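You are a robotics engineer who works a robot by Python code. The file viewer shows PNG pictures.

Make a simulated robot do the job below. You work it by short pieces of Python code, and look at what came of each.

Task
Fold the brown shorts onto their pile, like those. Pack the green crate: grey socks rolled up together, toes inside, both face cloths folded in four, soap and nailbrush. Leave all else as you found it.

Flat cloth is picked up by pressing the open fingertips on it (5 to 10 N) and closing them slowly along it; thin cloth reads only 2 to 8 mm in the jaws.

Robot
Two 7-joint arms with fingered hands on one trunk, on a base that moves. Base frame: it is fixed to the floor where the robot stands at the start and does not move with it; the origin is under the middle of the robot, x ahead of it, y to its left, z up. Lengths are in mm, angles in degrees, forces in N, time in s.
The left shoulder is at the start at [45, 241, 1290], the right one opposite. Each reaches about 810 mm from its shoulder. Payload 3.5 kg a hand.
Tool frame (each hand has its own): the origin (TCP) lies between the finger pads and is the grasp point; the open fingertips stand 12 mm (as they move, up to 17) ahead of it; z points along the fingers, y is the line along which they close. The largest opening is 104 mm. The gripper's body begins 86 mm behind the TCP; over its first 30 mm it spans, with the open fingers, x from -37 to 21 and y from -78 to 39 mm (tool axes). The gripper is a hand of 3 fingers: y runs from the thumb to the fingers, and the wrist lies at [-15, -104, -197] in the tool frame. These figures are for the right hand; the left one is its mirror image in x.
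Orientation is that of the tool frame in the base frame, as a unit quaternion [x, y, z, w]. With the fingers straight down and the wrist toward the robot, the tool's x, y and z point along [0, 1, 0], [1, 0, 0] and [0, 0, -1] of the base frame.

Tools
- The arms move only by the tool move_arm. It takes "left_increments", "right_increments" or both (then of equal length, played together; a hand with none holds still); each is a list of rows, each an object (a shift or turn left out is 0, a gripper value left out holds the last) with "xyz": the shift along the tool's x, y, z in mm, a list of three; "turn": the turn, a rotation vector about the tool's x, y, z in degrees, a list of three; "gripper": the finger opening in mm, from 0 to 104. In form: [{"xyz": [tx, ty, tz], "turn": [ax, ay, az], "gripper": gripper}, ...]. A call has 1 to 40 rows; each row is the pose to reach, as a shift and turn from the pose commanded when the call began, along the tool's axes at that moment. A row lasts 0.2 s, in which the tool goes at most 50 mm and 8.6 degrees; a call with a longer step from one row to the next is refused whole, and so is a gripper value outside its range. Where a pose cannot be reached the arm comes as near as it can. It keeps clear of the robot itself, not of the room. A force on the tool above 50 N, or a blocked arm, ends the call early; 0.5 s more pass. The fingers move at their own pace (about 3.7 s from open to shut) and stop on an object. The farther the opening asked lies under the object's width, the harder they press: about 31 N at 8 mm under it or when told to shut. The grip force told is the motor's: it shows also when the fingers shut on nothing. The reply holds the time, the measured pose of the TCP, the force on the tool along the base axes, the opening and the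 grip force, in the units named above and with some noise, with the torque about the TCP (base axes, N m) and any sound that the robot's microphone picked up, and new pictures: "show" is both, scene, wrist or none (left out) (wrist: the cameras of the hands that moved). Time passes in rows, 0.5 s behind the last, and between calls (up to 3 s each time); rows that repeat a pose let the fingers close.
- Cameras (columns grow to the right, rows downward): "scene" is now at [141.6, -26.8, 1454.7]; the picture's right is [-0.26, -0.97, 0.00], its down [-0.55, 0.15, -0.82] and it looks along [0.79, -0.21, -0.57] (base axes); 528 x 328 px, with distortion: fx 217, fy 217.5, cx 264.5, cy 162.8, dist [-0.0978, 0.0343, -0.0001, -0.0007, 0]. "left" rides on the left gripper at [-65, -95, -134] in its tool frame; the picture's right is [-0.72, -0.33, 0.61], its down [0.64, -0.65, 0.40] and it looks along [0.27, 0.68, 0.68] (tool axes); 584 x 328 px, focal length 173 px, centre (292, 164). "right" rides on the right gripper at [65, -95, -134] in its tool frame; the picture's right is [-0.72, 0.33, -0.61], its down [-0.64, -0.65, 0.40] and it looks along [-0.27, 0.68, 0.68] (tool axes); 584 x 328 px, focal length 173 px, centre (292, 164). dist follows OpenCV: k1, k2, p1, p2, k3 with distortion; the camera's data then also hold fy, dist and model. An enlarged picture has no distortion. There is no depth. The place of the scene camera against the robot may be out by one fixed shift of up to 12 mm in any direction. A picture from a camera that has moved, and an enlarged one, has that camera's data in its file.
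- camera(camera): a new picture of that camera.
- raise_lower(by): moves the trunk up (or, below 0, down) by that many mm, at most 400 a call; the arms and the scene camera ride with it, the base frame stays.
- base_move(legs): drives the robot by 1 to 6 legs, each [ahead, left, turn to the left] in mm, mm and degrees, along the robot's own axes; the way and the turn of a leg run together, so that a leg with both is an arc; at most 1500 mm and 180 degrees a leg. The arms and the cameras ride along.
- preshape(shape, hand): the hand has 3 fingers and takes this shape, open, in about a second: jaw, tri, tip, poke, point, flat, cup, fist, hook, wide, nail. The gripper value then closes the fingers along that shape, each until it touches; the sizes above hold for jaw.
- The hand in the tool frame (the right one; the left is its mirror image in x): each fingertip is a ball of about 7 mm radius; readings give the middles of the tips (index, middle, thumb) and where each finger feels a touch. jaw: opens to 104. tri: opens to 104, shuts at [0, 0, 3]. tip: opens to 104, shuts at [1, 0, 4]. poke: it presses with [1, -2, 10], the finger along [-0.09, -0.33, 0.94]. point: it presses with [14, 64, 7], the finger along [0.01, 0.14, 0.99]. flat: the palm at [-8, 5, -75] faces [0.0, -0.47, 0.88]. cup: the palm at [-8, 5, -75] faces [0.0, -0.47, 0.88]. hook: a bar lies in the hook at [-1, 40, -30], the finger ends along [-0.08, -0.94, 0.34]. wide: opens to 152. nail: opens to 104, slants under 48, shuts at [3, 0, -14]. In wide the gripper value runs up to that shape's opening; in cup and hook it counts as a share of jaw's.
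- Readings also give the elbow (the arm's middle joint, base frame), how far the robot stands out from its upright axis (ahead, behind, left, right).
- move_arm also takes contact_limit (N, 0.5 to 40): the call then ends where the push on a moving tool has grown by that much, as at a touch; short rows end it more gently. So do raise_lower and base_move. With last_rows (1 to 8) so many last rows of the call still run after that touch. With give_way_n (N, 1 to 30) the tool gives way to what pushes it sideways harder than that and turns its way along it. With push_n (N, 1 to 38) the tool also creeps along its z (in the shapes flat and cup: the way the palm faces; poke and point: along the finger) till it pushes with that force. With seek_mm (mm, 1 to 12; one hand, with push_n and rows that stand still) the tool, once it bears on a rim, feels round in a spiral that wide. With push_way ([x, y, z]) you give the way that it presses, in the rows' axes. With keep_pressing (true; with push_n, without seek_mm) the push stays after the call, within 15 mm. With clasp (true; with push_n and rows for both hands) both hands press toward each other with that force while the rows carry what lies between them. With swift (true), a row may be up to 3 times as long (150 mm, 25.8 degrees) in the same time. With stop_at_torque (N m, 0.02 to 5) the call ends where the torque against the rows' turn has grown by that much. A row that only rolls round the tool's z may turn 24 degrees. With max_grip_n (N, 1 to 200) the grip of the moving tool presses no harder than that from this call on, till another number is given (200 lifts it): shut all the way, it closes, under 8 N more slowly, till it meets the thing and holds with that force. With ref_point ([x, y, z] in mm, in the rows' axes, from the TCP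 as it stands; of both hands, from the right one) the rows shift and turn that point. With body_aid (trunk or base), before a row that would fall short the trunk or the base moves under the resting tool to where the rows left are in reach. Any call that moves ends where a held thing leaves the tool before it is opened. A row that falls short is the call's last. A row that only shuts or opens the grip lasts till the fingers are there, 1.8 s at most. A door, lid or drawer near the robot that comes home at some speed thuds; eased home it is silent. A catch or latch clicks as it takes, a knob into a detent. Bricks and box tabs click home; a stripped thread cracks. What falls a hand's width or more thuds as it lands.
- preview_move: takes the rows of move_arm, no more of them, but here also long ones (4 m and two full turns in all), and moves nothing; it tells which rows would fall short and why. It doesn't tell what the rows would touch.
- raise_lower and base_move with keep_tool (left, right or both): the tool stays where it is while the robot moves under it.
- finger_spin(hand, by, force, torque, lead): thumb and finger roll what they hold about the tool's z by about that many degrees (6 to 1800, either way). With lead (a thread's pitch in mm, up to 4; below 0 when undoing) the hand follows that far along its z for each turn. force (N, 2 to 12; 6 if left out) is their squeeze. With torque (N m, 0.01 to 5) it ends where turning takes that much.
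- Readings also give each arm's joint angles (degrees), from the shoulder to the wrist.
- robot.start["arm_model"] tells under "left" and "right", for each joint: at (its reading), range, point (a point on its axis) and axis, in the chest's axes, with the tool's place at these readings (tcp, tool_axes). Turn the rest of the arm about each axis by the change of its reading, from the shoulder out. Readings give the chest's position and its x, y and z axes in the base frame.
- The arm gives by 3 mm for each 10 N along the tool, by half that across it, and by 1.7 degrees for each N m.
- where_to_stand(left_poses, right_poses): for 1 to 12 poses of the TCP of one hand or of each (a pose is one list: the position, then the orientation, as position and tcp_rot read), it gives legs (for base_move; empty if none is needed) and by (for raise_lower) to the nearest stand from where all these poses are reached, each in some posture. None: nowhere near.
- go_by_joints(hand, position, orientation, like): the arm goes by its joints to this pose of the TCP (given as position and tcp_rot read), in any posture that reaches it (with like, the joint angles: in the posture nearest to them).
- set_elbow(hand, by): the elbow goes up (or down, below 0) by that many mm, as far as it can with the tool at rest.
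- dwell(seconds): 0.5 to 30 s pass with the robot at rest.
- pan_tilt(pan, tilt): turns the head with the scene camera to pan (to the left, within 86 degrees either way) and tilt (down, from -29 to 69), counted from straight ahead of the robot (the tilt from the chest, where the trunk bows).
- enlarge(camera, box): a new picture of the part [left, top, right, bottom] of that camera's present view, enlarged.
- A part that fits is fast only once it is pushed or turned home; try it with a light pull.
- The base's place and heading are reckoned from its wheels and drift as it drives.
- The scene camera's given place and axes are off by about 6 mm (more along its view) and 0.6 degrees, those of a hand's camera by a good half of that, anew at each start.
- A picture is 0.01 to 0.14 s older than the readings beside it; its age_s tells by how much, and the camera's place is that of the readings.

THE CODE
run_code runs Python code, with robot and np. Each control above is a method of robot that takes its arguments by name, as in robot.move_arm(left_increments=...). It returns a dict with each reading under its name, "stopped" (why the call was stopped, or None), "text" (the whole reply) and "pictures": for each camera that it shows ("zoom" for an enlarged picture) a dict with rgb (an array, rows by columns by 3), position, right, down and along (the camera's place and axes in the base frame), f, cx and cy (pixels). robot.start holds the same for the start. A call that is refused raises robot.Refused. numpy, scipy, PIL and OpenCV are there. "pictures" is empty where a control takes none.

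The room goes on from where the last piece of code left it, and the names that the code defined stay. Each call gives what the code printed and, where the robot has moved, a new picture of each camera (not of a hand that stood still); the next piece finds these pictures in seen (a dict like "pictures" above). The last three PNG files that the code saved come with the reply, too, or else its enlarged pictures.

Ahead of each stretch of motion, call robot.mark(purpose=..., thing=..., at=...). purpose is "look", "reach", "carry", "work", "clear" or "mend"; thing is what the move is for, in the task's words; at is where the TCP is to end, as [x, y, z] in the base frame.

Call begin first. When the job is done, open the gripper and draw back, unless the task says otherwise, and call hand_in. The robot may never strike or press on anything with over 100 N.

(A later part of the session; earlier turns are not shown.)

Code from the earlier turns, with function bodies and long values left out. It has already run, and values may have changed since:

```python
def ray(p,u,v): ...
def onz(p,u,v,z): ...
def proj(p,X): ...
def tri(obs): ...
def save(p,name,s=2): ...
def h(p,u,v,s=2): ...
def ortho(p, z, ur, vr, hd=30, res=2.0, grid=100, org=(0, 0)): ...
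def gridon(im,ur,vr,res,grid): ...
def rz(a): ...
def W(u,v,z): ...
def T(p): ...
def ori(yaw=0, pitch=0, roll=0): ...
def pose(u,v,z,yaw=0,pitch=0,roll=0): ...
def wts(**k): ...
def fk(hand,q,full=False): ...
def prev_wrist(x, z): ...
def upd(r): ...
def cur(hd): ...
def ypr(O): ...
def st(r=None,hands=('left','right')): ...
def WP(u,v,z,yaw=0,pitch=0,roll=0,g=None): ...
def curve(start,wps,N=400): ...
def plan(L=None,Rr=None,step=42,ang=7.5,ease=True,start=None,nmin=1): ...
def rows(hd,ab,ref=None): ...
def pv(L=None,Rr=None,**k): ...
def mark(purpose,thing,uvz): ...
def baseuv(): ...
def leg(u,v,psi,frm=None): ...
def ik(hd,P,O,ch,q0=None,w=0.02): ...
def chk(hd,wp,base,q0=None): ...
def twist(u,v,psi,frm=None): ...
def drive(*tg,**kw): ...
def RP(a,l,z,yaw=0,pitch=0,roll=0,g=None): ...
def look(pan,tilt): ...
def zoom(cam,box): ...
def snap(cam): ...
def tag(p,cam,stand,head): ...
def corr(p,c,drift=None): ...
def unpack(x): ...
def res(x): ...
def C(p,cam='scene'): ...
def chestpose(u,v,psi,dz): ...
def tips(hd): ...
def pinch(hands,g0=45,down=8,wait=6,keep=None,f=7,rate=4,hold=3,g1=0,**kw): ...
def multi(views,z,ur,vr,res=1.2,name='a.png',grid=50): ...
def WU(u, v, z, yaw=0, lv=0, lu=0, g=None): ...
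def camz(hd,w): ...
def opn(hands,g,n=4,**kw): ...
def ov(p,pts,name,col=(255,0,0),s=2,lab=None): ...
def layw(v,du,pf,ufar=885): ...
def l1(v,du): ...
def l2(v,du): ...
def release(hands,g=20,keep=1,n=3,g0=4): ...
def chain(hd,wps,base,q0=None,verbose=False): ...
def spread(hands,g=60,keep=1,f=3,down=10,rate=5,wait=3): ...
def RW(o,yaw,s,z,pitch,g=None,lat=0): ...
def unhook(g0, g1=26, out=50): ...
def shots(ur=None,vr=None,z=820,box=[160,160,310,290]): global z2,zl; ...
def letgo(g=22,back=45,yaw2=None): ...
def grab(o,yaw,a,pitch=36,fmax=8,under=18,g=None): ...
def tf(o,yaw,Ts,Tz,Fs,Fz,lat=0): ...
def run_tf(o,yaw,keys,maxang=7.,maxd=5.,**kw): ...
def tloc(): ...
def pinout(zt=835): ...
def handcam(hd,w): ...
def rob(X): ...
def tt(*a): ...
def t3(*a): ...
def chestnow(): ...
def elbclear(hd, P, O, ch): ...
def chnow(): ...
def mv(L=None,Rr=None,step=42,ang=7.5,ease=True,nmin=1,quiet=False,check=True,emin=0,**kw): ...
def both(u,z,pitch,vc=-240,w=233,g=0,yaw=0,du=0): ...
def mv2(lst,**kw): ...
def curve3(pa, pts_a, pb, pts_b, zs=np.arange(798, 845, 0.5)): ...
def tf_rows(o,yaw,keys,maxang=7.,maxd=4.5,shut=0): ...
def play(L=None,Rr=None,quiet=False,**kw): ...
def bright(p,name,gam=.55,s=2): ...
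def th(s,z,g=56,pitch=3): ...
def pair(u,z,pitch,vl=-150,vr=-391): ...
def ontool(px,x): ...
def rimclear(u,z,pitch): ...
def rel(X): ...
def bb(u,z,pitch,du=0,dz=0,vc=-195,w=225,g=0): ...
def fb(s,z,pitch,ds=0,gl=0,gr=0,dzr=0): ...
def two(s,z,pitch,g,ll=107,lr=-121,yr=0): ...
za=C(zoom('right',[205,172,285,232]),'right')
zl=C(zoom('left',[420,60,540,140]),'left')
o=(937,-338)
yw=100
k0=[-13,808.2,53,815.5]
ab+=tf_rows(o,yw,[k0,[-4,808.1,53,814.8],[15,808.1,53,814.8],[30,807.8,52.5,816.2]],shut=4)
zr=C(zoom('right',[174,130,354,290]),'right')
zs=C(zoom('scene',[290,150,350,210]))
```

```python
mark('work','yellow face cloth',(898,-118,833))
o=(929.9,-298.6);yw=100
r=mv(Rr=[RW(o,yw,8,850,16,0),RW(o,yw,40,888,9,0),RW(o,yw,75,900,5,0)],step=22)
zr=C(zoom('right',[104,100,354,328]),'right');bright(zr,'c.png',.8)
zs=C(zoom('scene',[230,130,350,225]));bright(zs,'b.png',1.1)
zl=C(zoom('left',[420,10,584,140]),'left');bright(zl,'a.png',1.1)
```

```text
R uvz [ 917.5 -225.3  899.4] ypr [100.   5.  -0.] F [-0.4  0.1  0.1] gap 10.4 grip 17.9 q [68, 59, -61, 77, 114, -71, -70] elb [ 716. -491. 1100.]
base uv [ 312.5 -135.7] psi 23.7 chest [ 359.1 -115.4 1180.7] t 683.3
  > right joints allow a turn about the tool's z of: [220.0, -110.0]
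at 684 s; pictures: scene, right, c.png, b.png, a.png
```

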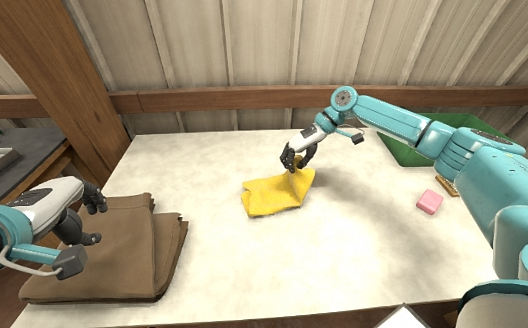

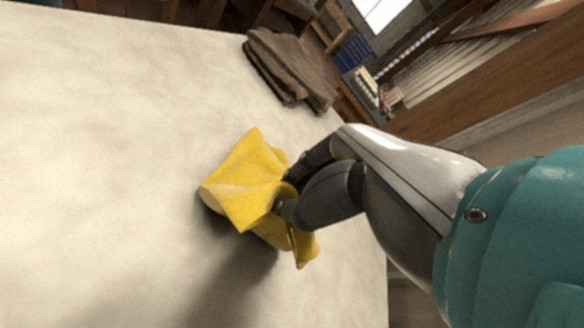

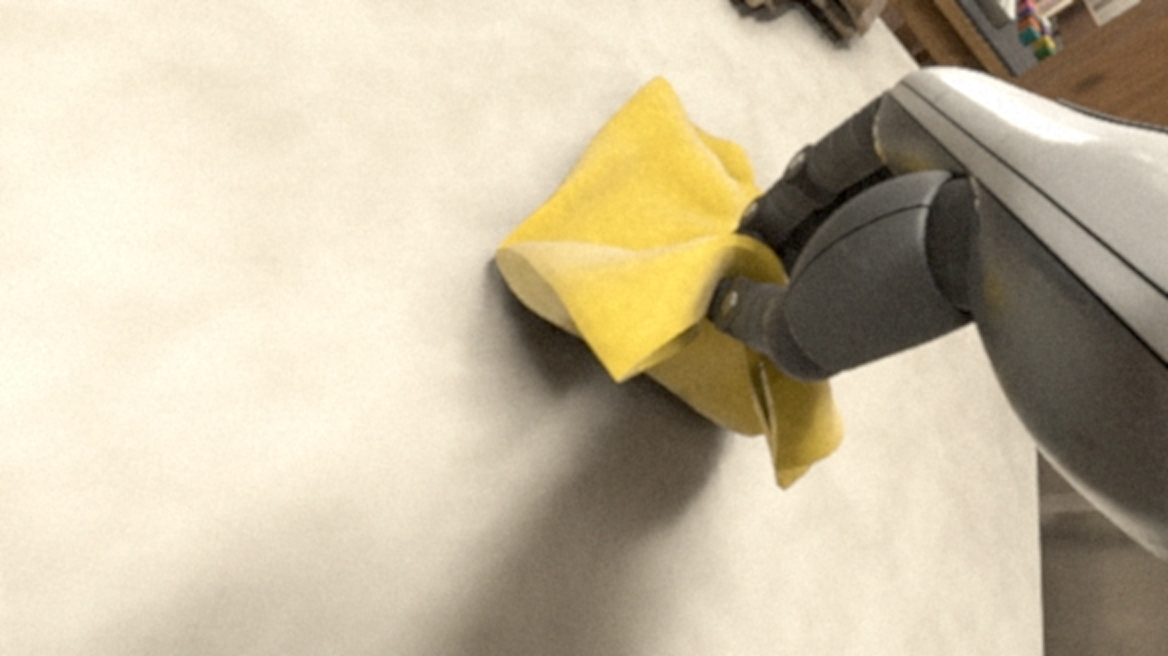

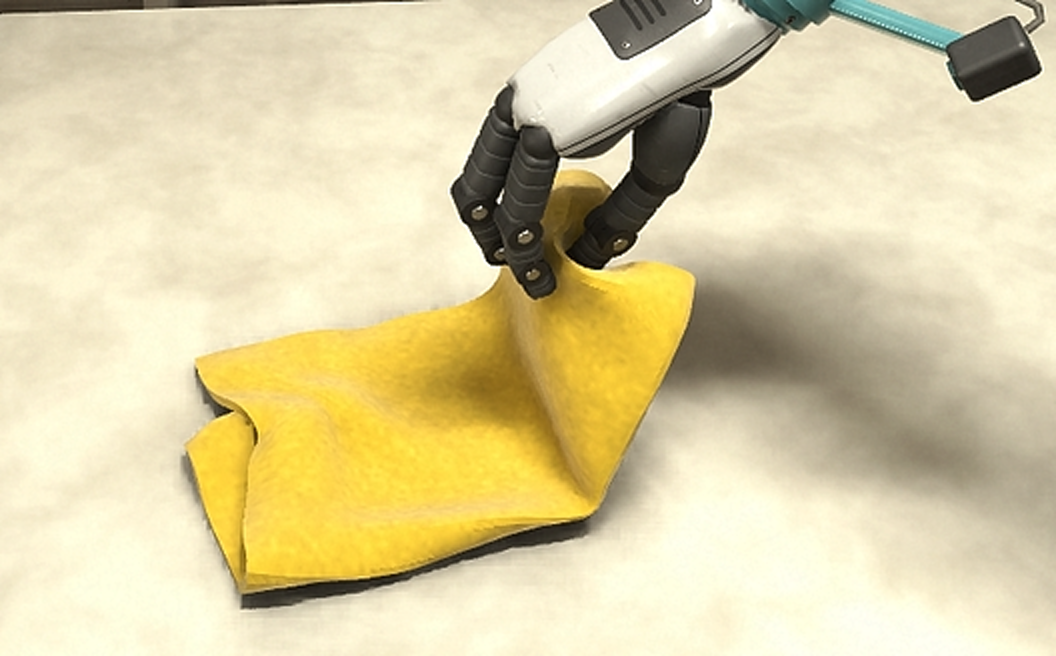

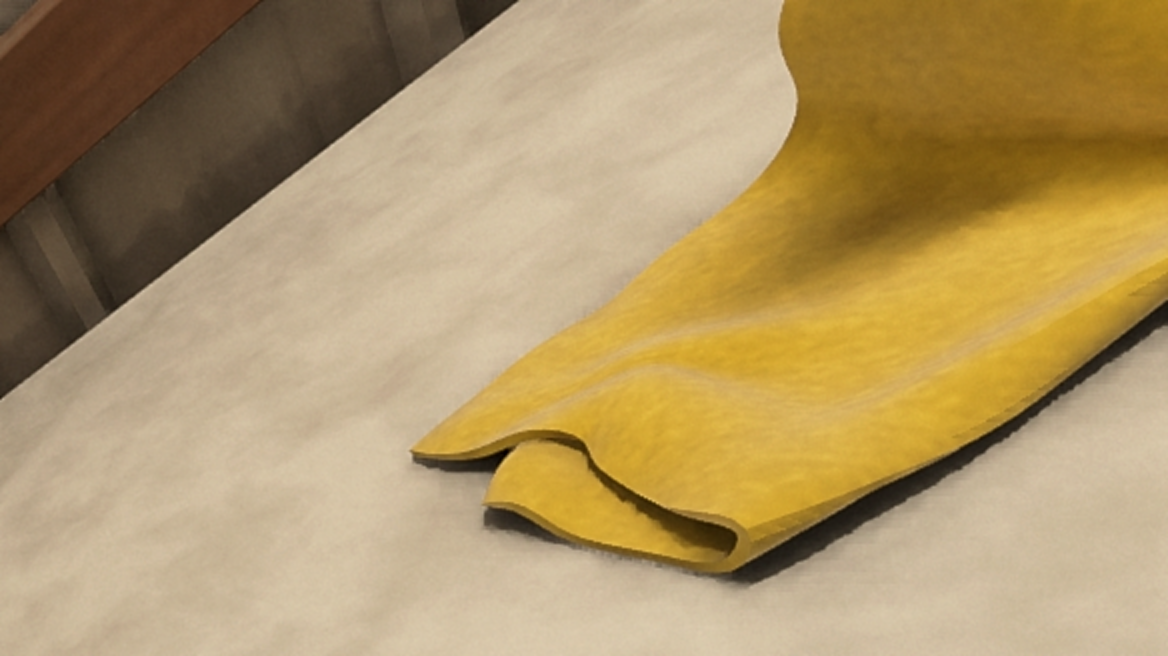

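```python
r=mv(Rr=[RW(o,yw,128,882,-1,0,3),RW(o,yw,163,850,-5,0,5),RW(o,yw,176,839,-6,0,6)],step=22)
zr=C(zoom('right',[104,100,354,328]),'right');bright(zr,'c.png',.8)
zs=C(zoom('scene',[225,150,320,225]));bright(zs,'b.png',1.1)
multi([zs],812,(790,1010),(-260,-30),res=.35,name='a.png',grid=20)
```

```text
R uvz [ 892.8 -125.6  838.7] ypr [100.  -6.   0.] F [0.2 0.1 0.2] gap 9.4 grip 17.8 q [71, 44, -71, 79, 95, -64, -51] elb [ 745. -418. 1078.]
base uv [ 312.5 -135.6] psi 23.7 chest [ 359.1 -115.5 1181.2] t 685.5
  > right joints allow a turn about the tool's z of: [220.0, -70.0]
at 686 s; pictures: scene, right, c.png, b.png, a.png
```

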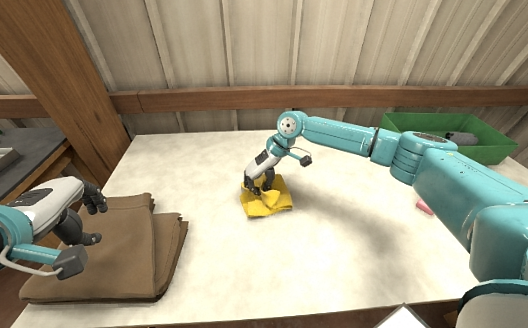

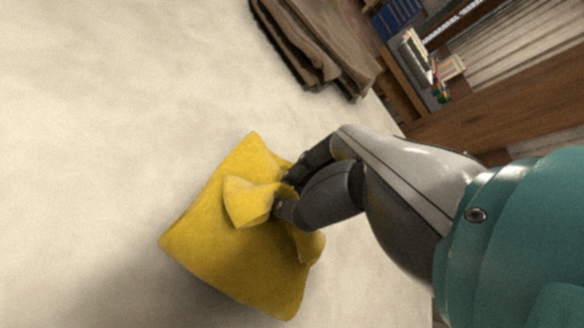

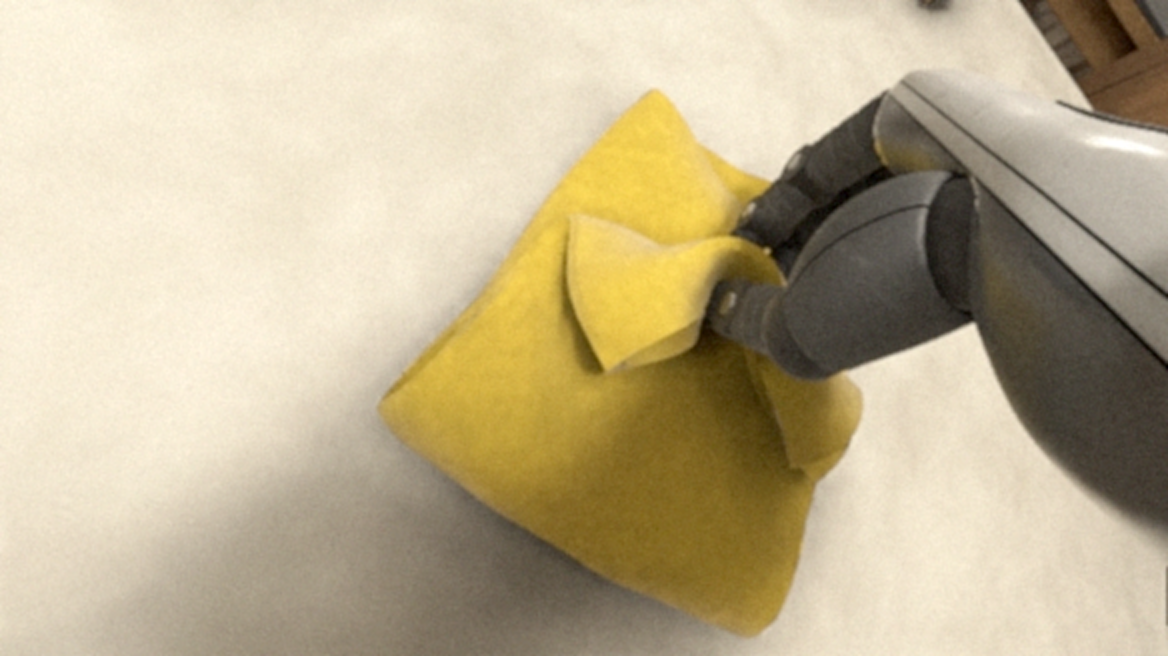

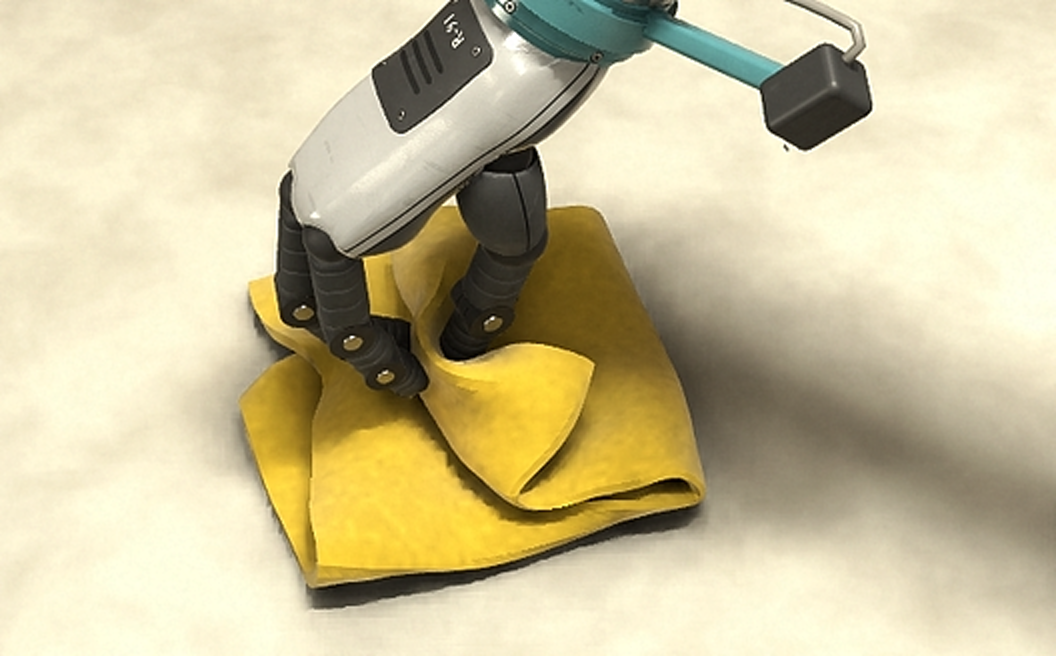

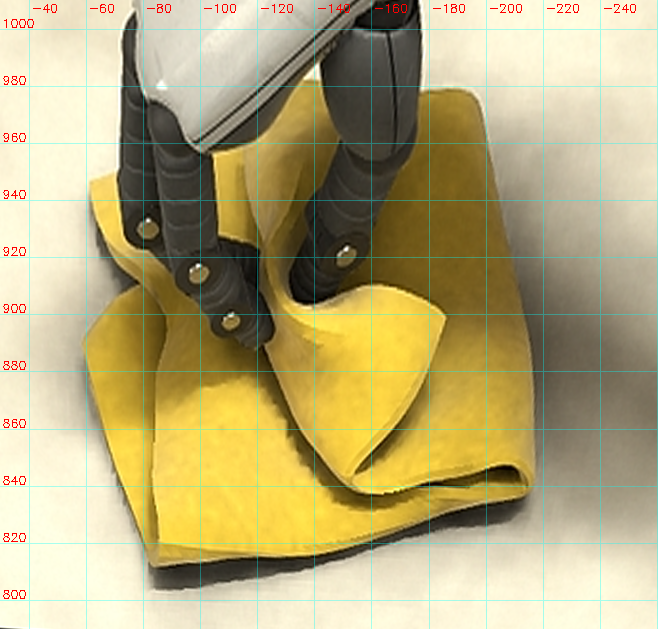

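```python
ab=[RW(o,yw,182,836,-6,0,7),RW(o,yw,186,834,-6,0,8)]+[RW(o,yw,186+(g-9)/2,834+g*.05,-6+6*min(g/40,1),g,8) for g in (14,20,26,32,38,44,50,56,62,62)]
play(Rr=ab);print(tips('right'))
zs=C(zoom('scene',[225,150,320,225]));bright(zs,'b.png',1.1)
zr=C(zoom('right',[104,100,354,328]),'right');bright(zr,'c.png',.8)
zl=C(zoom('left',[420,10,584,140]),'left');bright(zl,'a.png',1.1)
```

```text
R uvz [884.7 -91.5 836.7] ypr [100.  -0.   0.] F [0.1 0.4 0.1] gap 60.3 grip 0.2 q [70, 42, -71, 78, 98, -60, -52] elb [ 744. -407. 1070.]
base uv [ 312.5 -135.6] psi 23.7 chest [ 358.9 -115.6 1181.8] t 688.2
  > right joints allow a turn about the tool's z of: [220.0, -60.0]
[[ 871.9  -55.   832.7]
 [ 888.9  -52.1  832.1]
 [ 891.9 -130.7  834.4]]
at 688 s; pictures: scene, right, b.png, c.png, a.png
```

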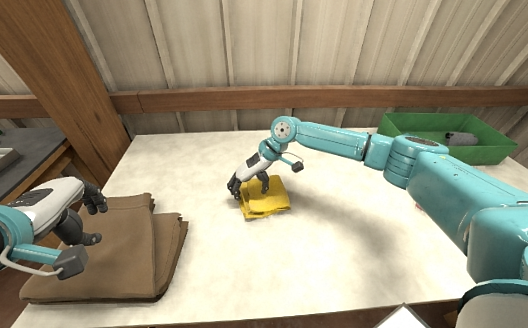

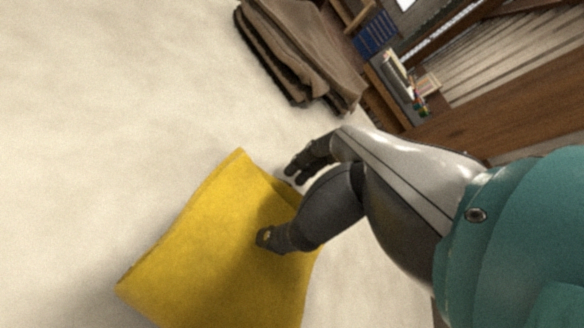

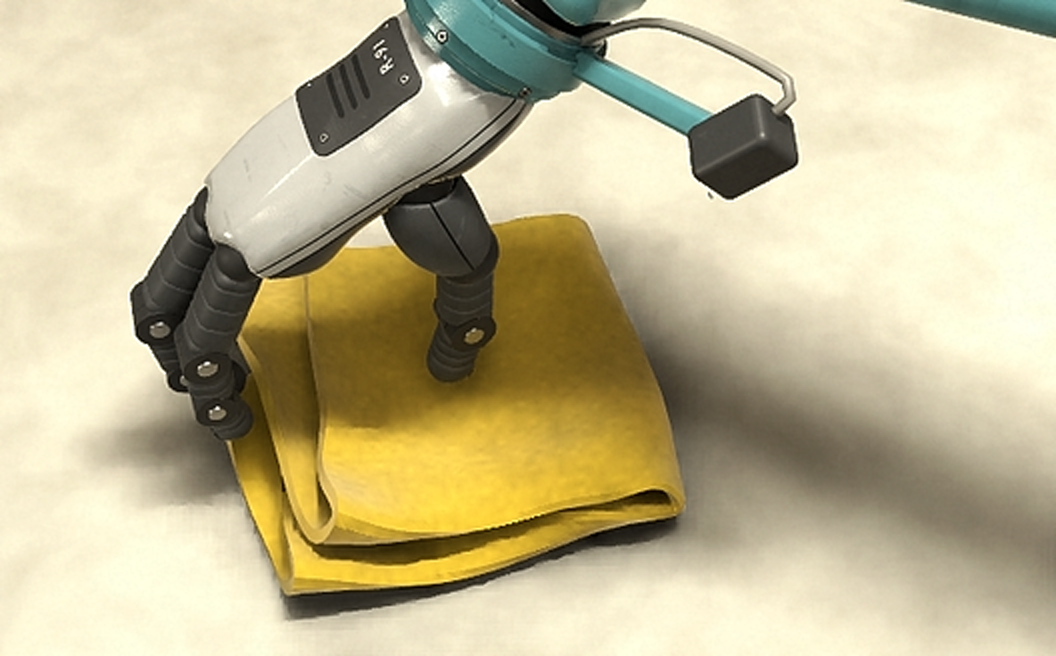

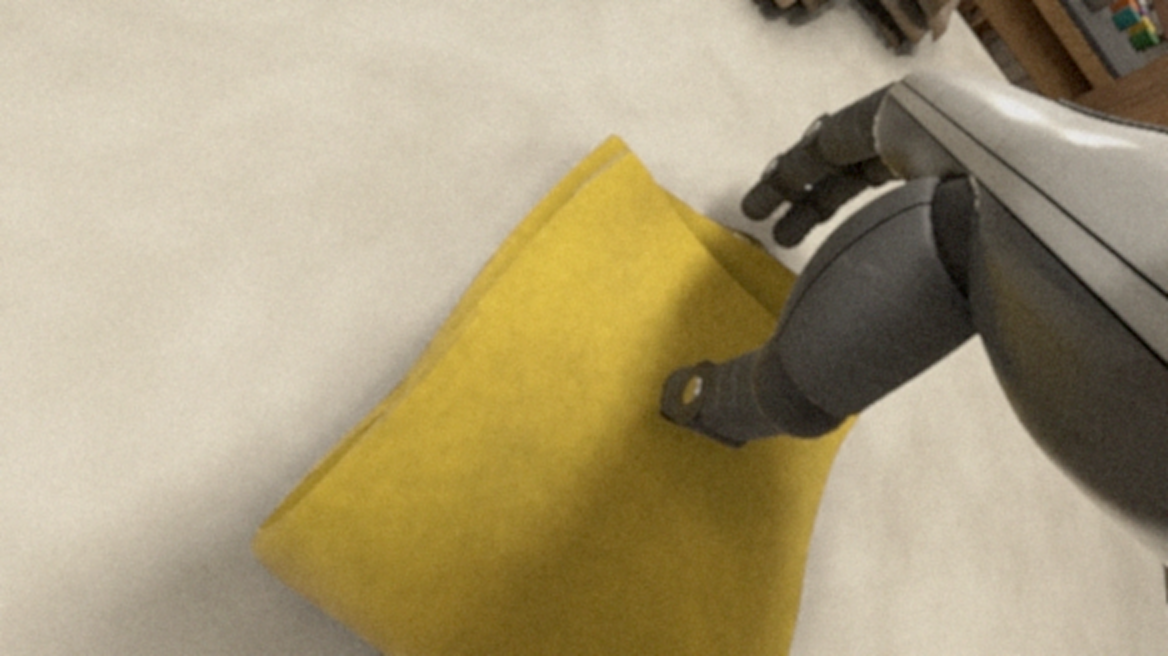

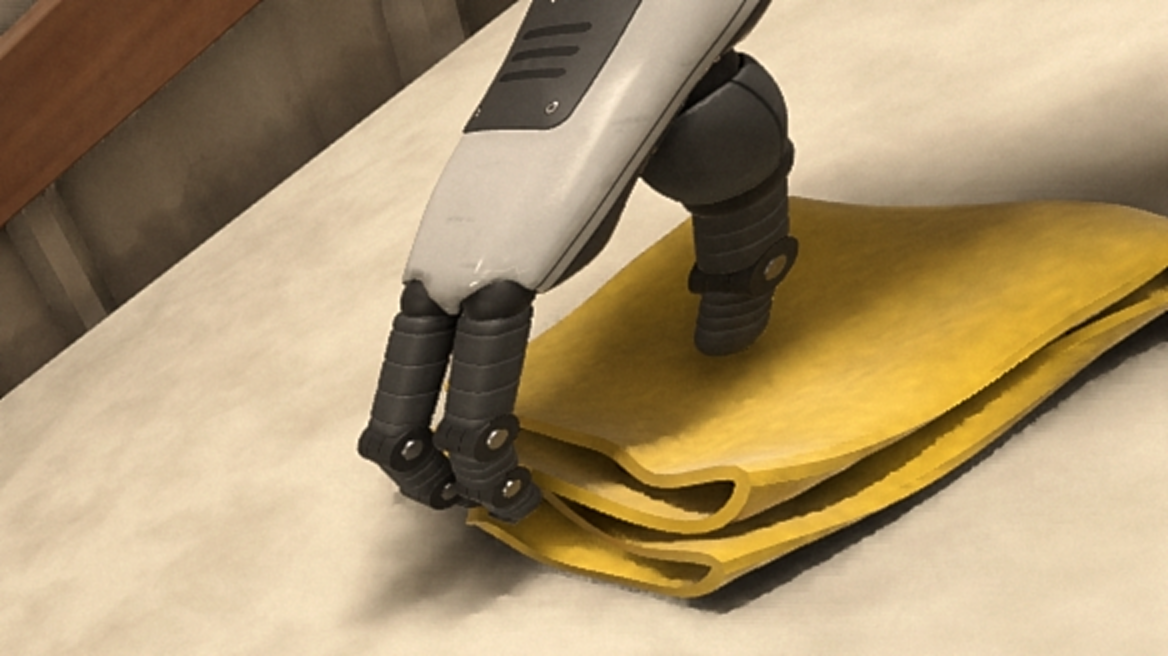

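```python
mark('reach','yellow face cloth',(895,-165,820))
r=mv(Rr=[RW(o,yw,210,864,0,62,8),RW(o,yw,155,885,6,60,8),RW(o,yw,95,870,12,58,8)],step=30)
zs=C(zoom('scene',[225,150,320,225]));bright(zs,'b.png',1.1)
zr=C(zoom('right',[174,80,384,280]),'right');bright(zr,'c.png',.8)
zl=C(zoom('left',[420,10,584,140]),'left');bright(zl,'a.png',1.1)
for px in [(680,510),(668,410),(630,310),(585,222)]: print(T(onz(*h(zs,*px),810)))
```

```text
R uvz [ 905.3 -205.1  870.1] ypr [100.  12.  -0.] F [-0.2 -0.8  0.1] gap 57.7 grip 0.0 q [61, 58, -59, 76, 120, -65, -76] elb [ 710. -491. 1080.]
base uv [ 312.5 -135.6] psi 23.7 chest [ 359.  -115.4 1180.9] t 690.9
  > right joints allow a turn about the tool's z of: [40.0, -110.0]
[ 835.4 -207.3  810. ]
[ 877.8 -209.6  810. ]
[ 925.2 -202.6  810. ]
[ 971.5 -191.2  810. ]
at 691 s; pictures: scene, right, b.png, c.png, a.png
```

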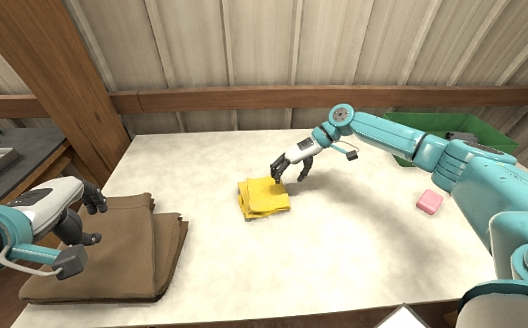

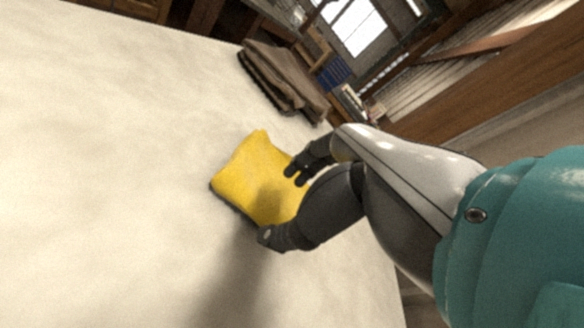

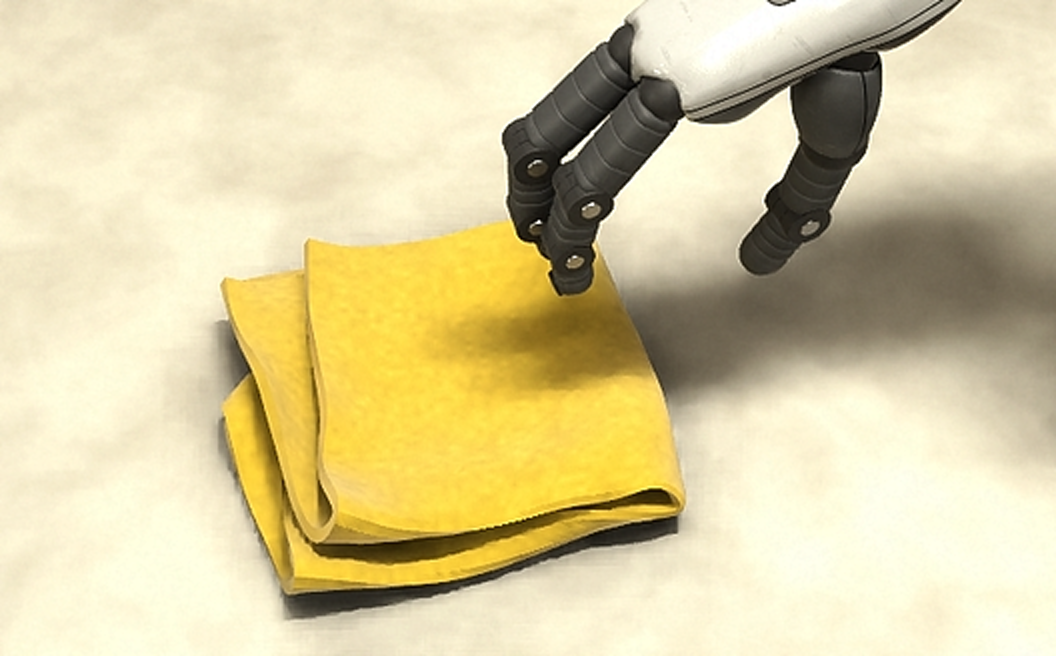

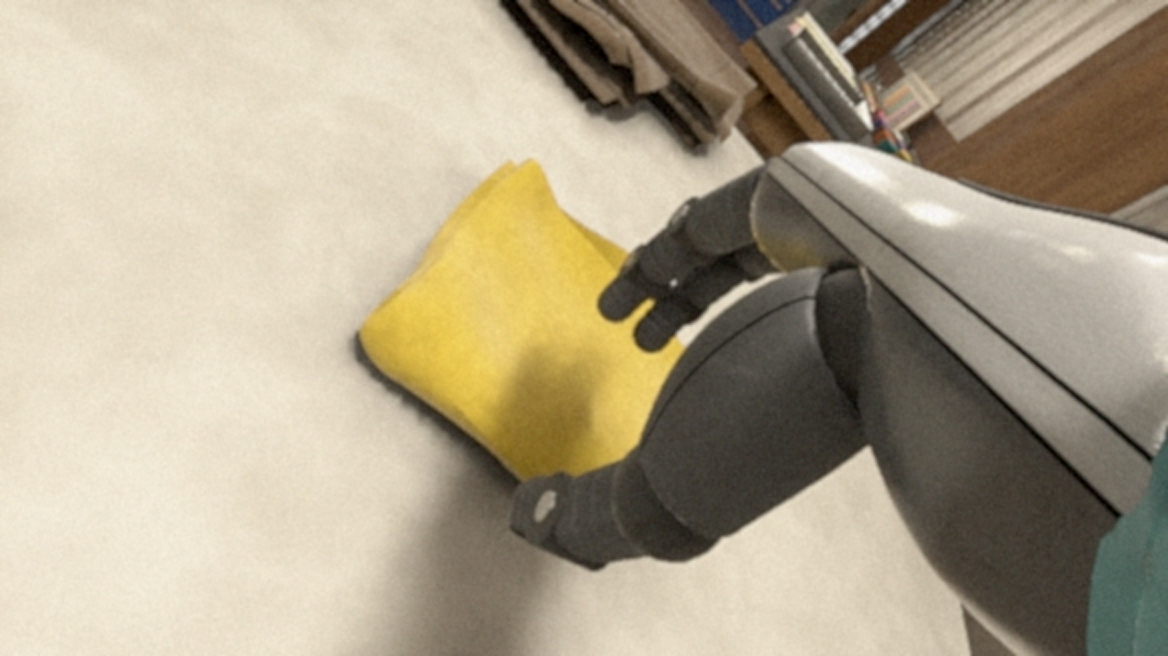

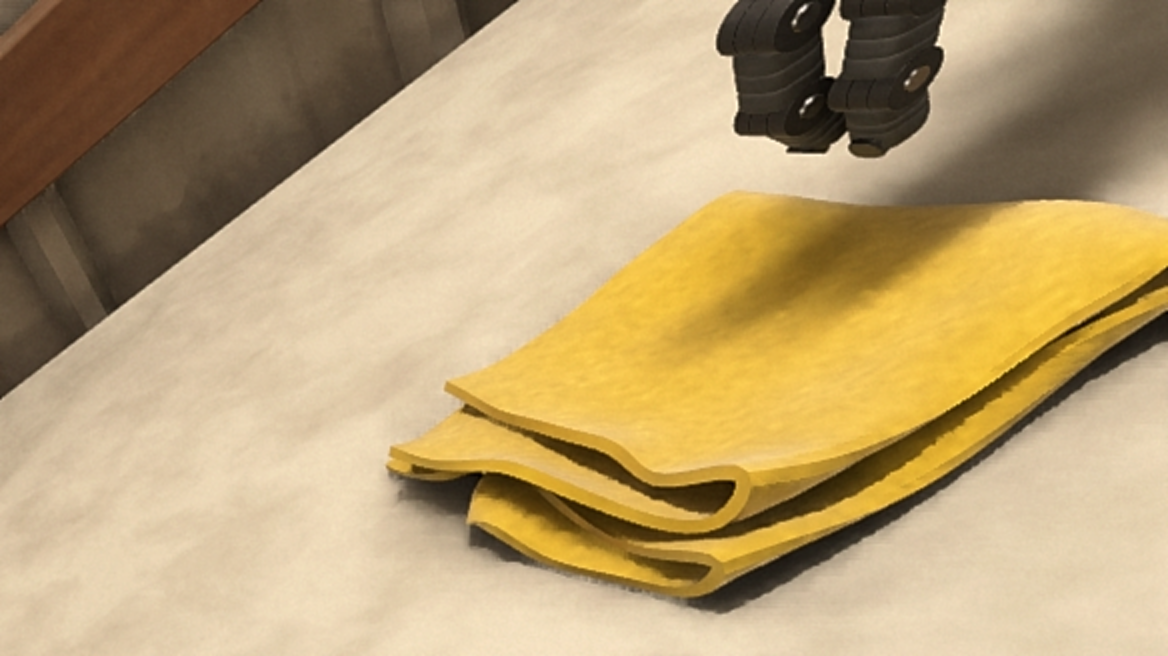

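```python
print(T(onz(*h(zr,360,333),810)),T(onz(*h(zr,480,432),810)),t3(h(zr,360,333),h(zs,683,503)))
o=(903,-207);yw=99
k0=[-13,808.4,56,825]
mv(Rr=[tf(o,yw,-18,836,53,851),tf(o,yw,-14,815,56,832)],step=26,quiet=True)
ab=[tf(o,yw,*k0)]+tf_rows(o,yw,[k0,[-9,808.1,56,820.5],[12,808.2,56,820],[24,809.5,56,820],[31,811.5,56,820]],shut=3)
play(Rr=ab,max_grip_n=11);print(tips('right'))
zs=C(zoom('scene',[225,150,320,225]));bright(zs,'b.png',1.1)
zr=C(zoom('right',[174,100,384,300]),'right');bright(zr,'c.png',.7)
zl=C(zoom('left',[420,10,584,140]),'left');bright(zl,'a.png',1.1)
```

```text
[ 840.9 -205.9  810. ] [ 895.2 -200.1  810. ] (array([ 839.7, -207.7,  810.2]), [1.9, 1.9])
R uvz [ 896.7 -165.9  819.9] ypr [99. 19.  0.] F [-0.  -2.3  3.5] gap 14.0 grip 10.6 q [55, 51, -58, 70, 124, -60, -84] elb [ 708. -466. 1045.]
base uv [ 312.5 -135.6] psi 23.7 chest [ 358.7 -115.4 1181.1] t 695.7
  > right joints allow a turn about the tool's z of: [40.0, -100.0]
[[ 888.4 -153.5  820.3]
 [ 905.7 -151.1  820.8]
 [ 898.2 -175.5  814.9]]
at 696 s; pictures: scene, right, b.png, c.png, a.png
```

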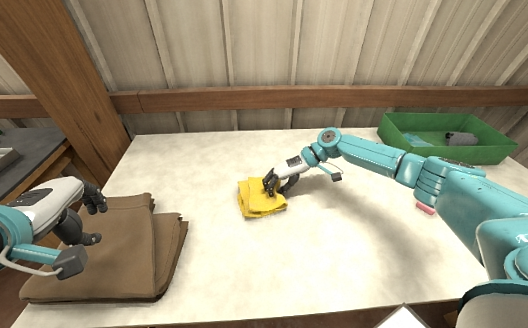

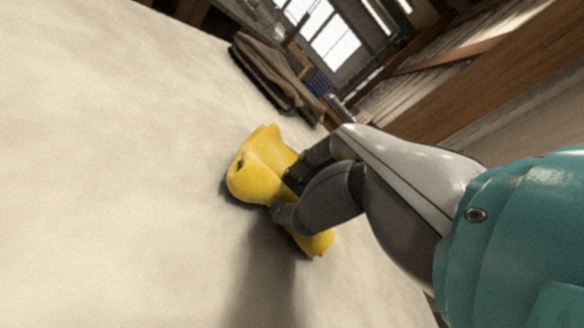

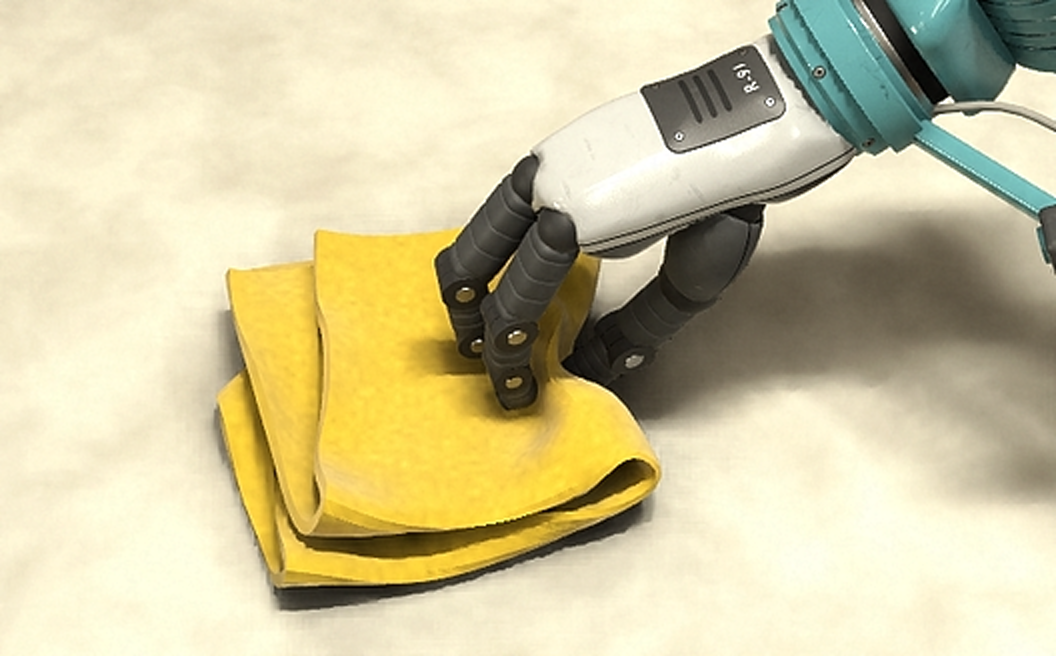

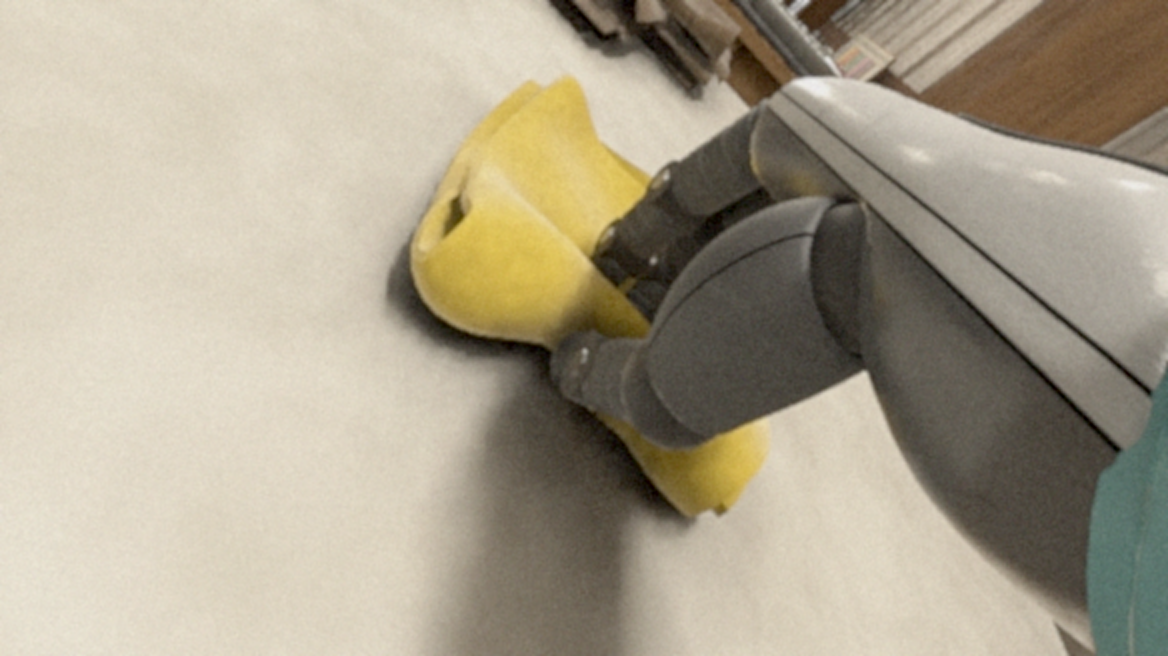

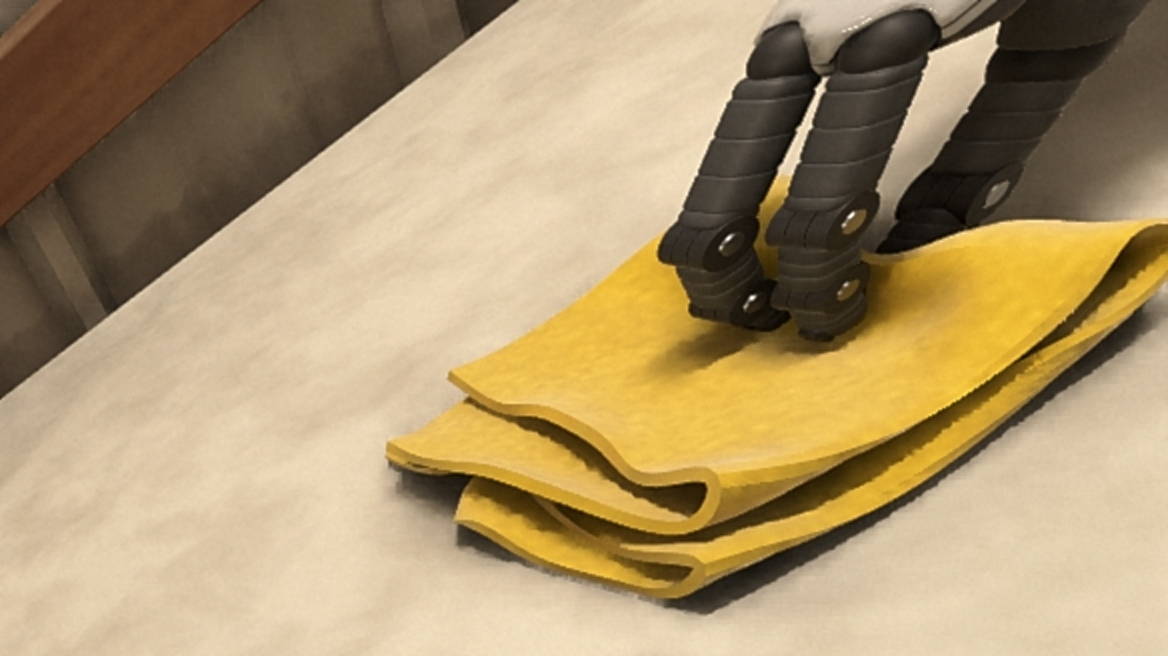

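```python
mark('carry','yellow face cloth',(1092,-756,846))
r=mv(Rr=[RW(o,yw,43,850,24,0),RW(o,yw,42,905,33,0),WP(900,-200,965,86,36,0,0)],step=22,ang=6)
print(tips('right'))
zs=C(zoom('scene',[225,105,345,215]));bright(zs,'b.png',1.1)
zr=C(zoom('right',[124,100,384,328]),'right');bright(zr,'c.png',.7)
zl=C(zoom('left',[380,0,584,140]),'left');bright(zl,'a.png',1.0)
```

```text
R uvz [ 900.1 -200.4  964.3] ypr [86. 36. -0.] F [-0.2 -2.8 -0.7] gap 12.2 grip 11.0 q [44, 70, -42, 90, 145, -50, -82] elb [ 665. -547. 1092.]
base uv [ 312.5 -135.6] psi 23.7 chest [ 359.1 -115.4 1181.2] t 697.9
  > right joints allow a turn about the tool's z of: [30.0, -130.0]
[[ 894.6 -187.2  968.7]
 [ 911.8 -189.   969.1]
 [ 900.4 -206.7  957.5]]
at 699 s; pictures: scene, right, b.png, c.png, a.png
```

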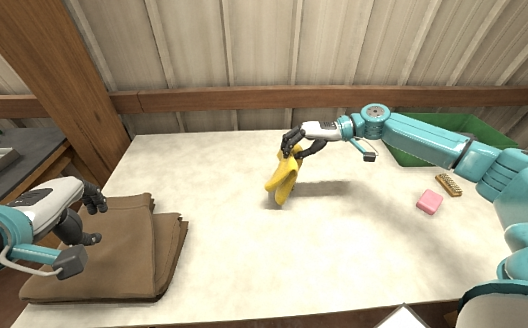

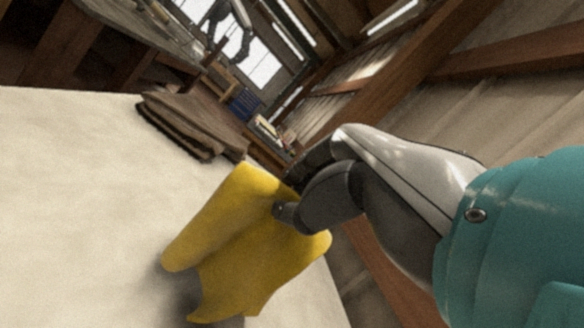

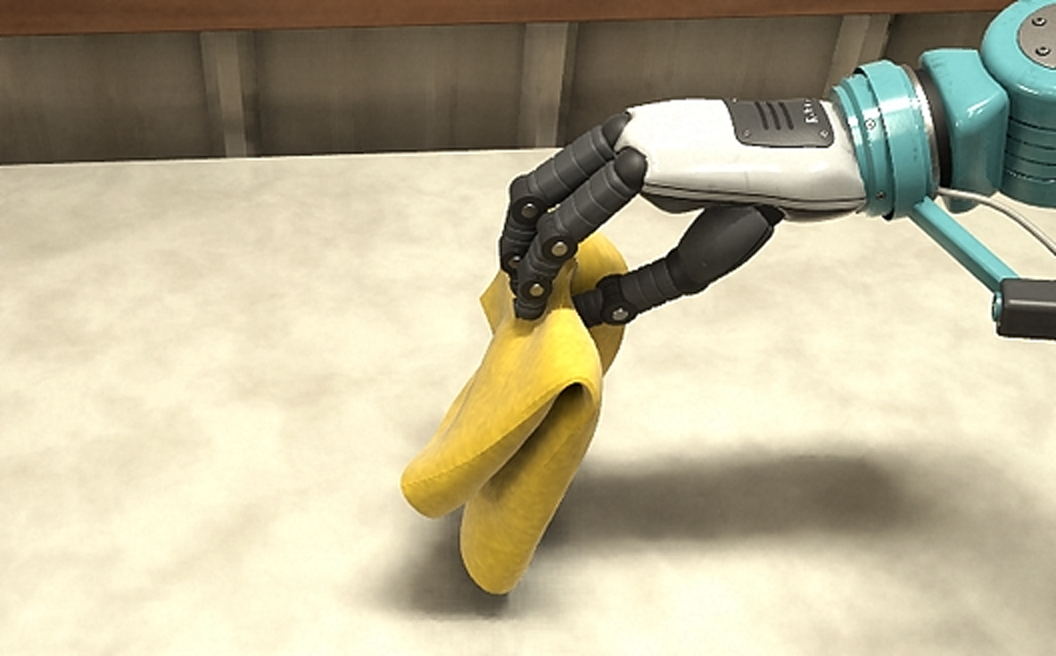

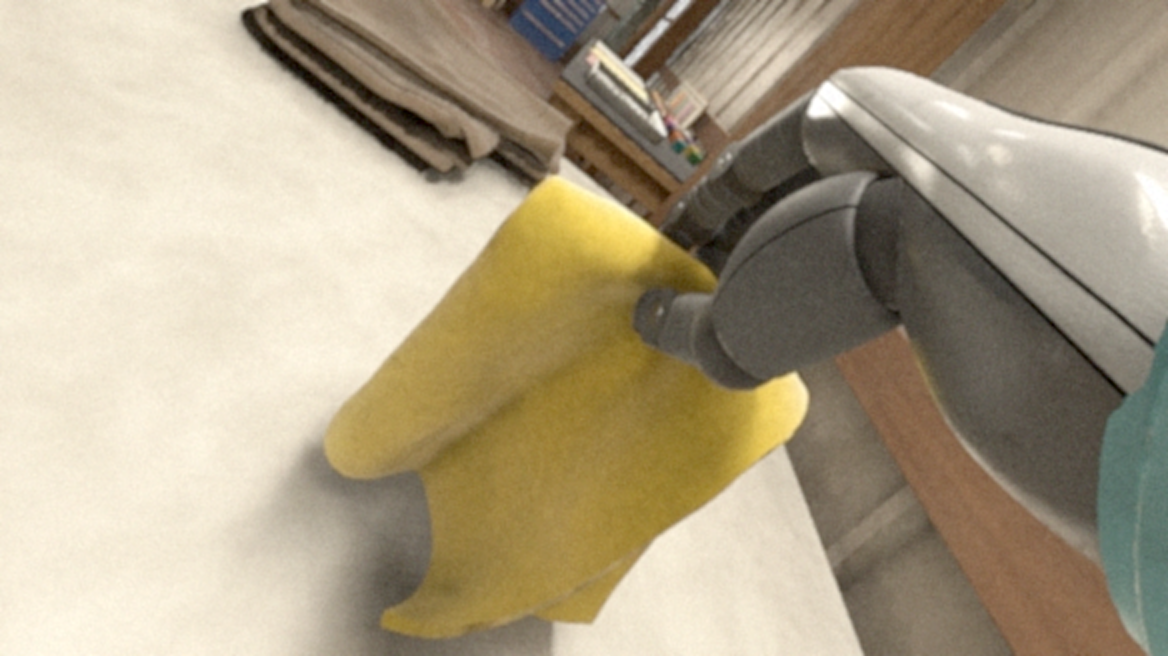

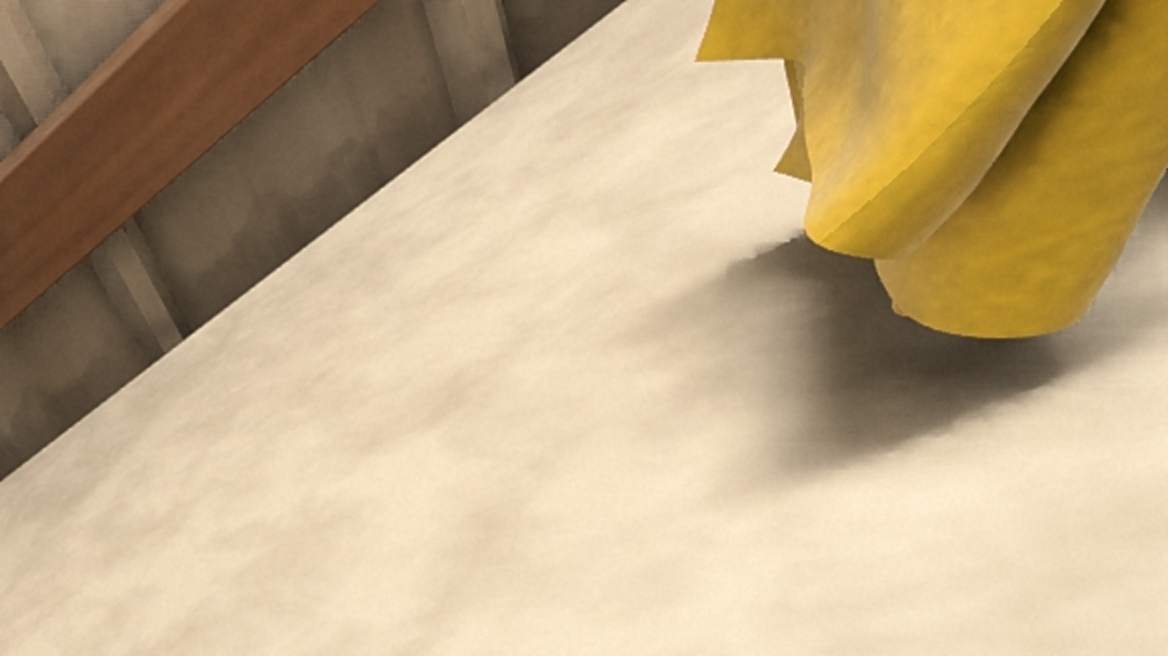

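```python
r=mv(Rr=[WP(915,-230,1025,70,38,0,0),WP(985,-320,1085,32,40,0,0),WP(1105,-440,1095,-4,40,0,0)],step=36,ang=7,quiet=True)
r=drive((309,-459,26))
ps=look(-46,38)
zs=C(zoom('scene',[235,55,375,185]));bright(zs,'b.png',.9)
zr=C(zoom('right',[84,80,384,328]),'right');bright(zr,'c.png',.7)
```

```text
L uvz [ 659.9 -150.4 1030.4] ypr [15. 14.  0.] F [-1.   0.5  0.4] gap 36.9 grip 0.0 q [100, 49, -87, 141, 44, -85, 83] elb [ 374.   68. 1187.]
R uvz [1112.6 -739.8 1093.8] ypr [-1. 40.  0.] F [-4.2  2.7 -1.8] gap 11.2 grip 10.9 q [-26, 146, -24, 93, 164, 35, 0] elb [ 698. -739. 1365.]
base uv [ 310.3 -464.5] psi 25.5 chest [ 355.3 -441.5 1181.1] t 707.5
at 709 s; pictures: scene, right, left, b.png, c.png
```

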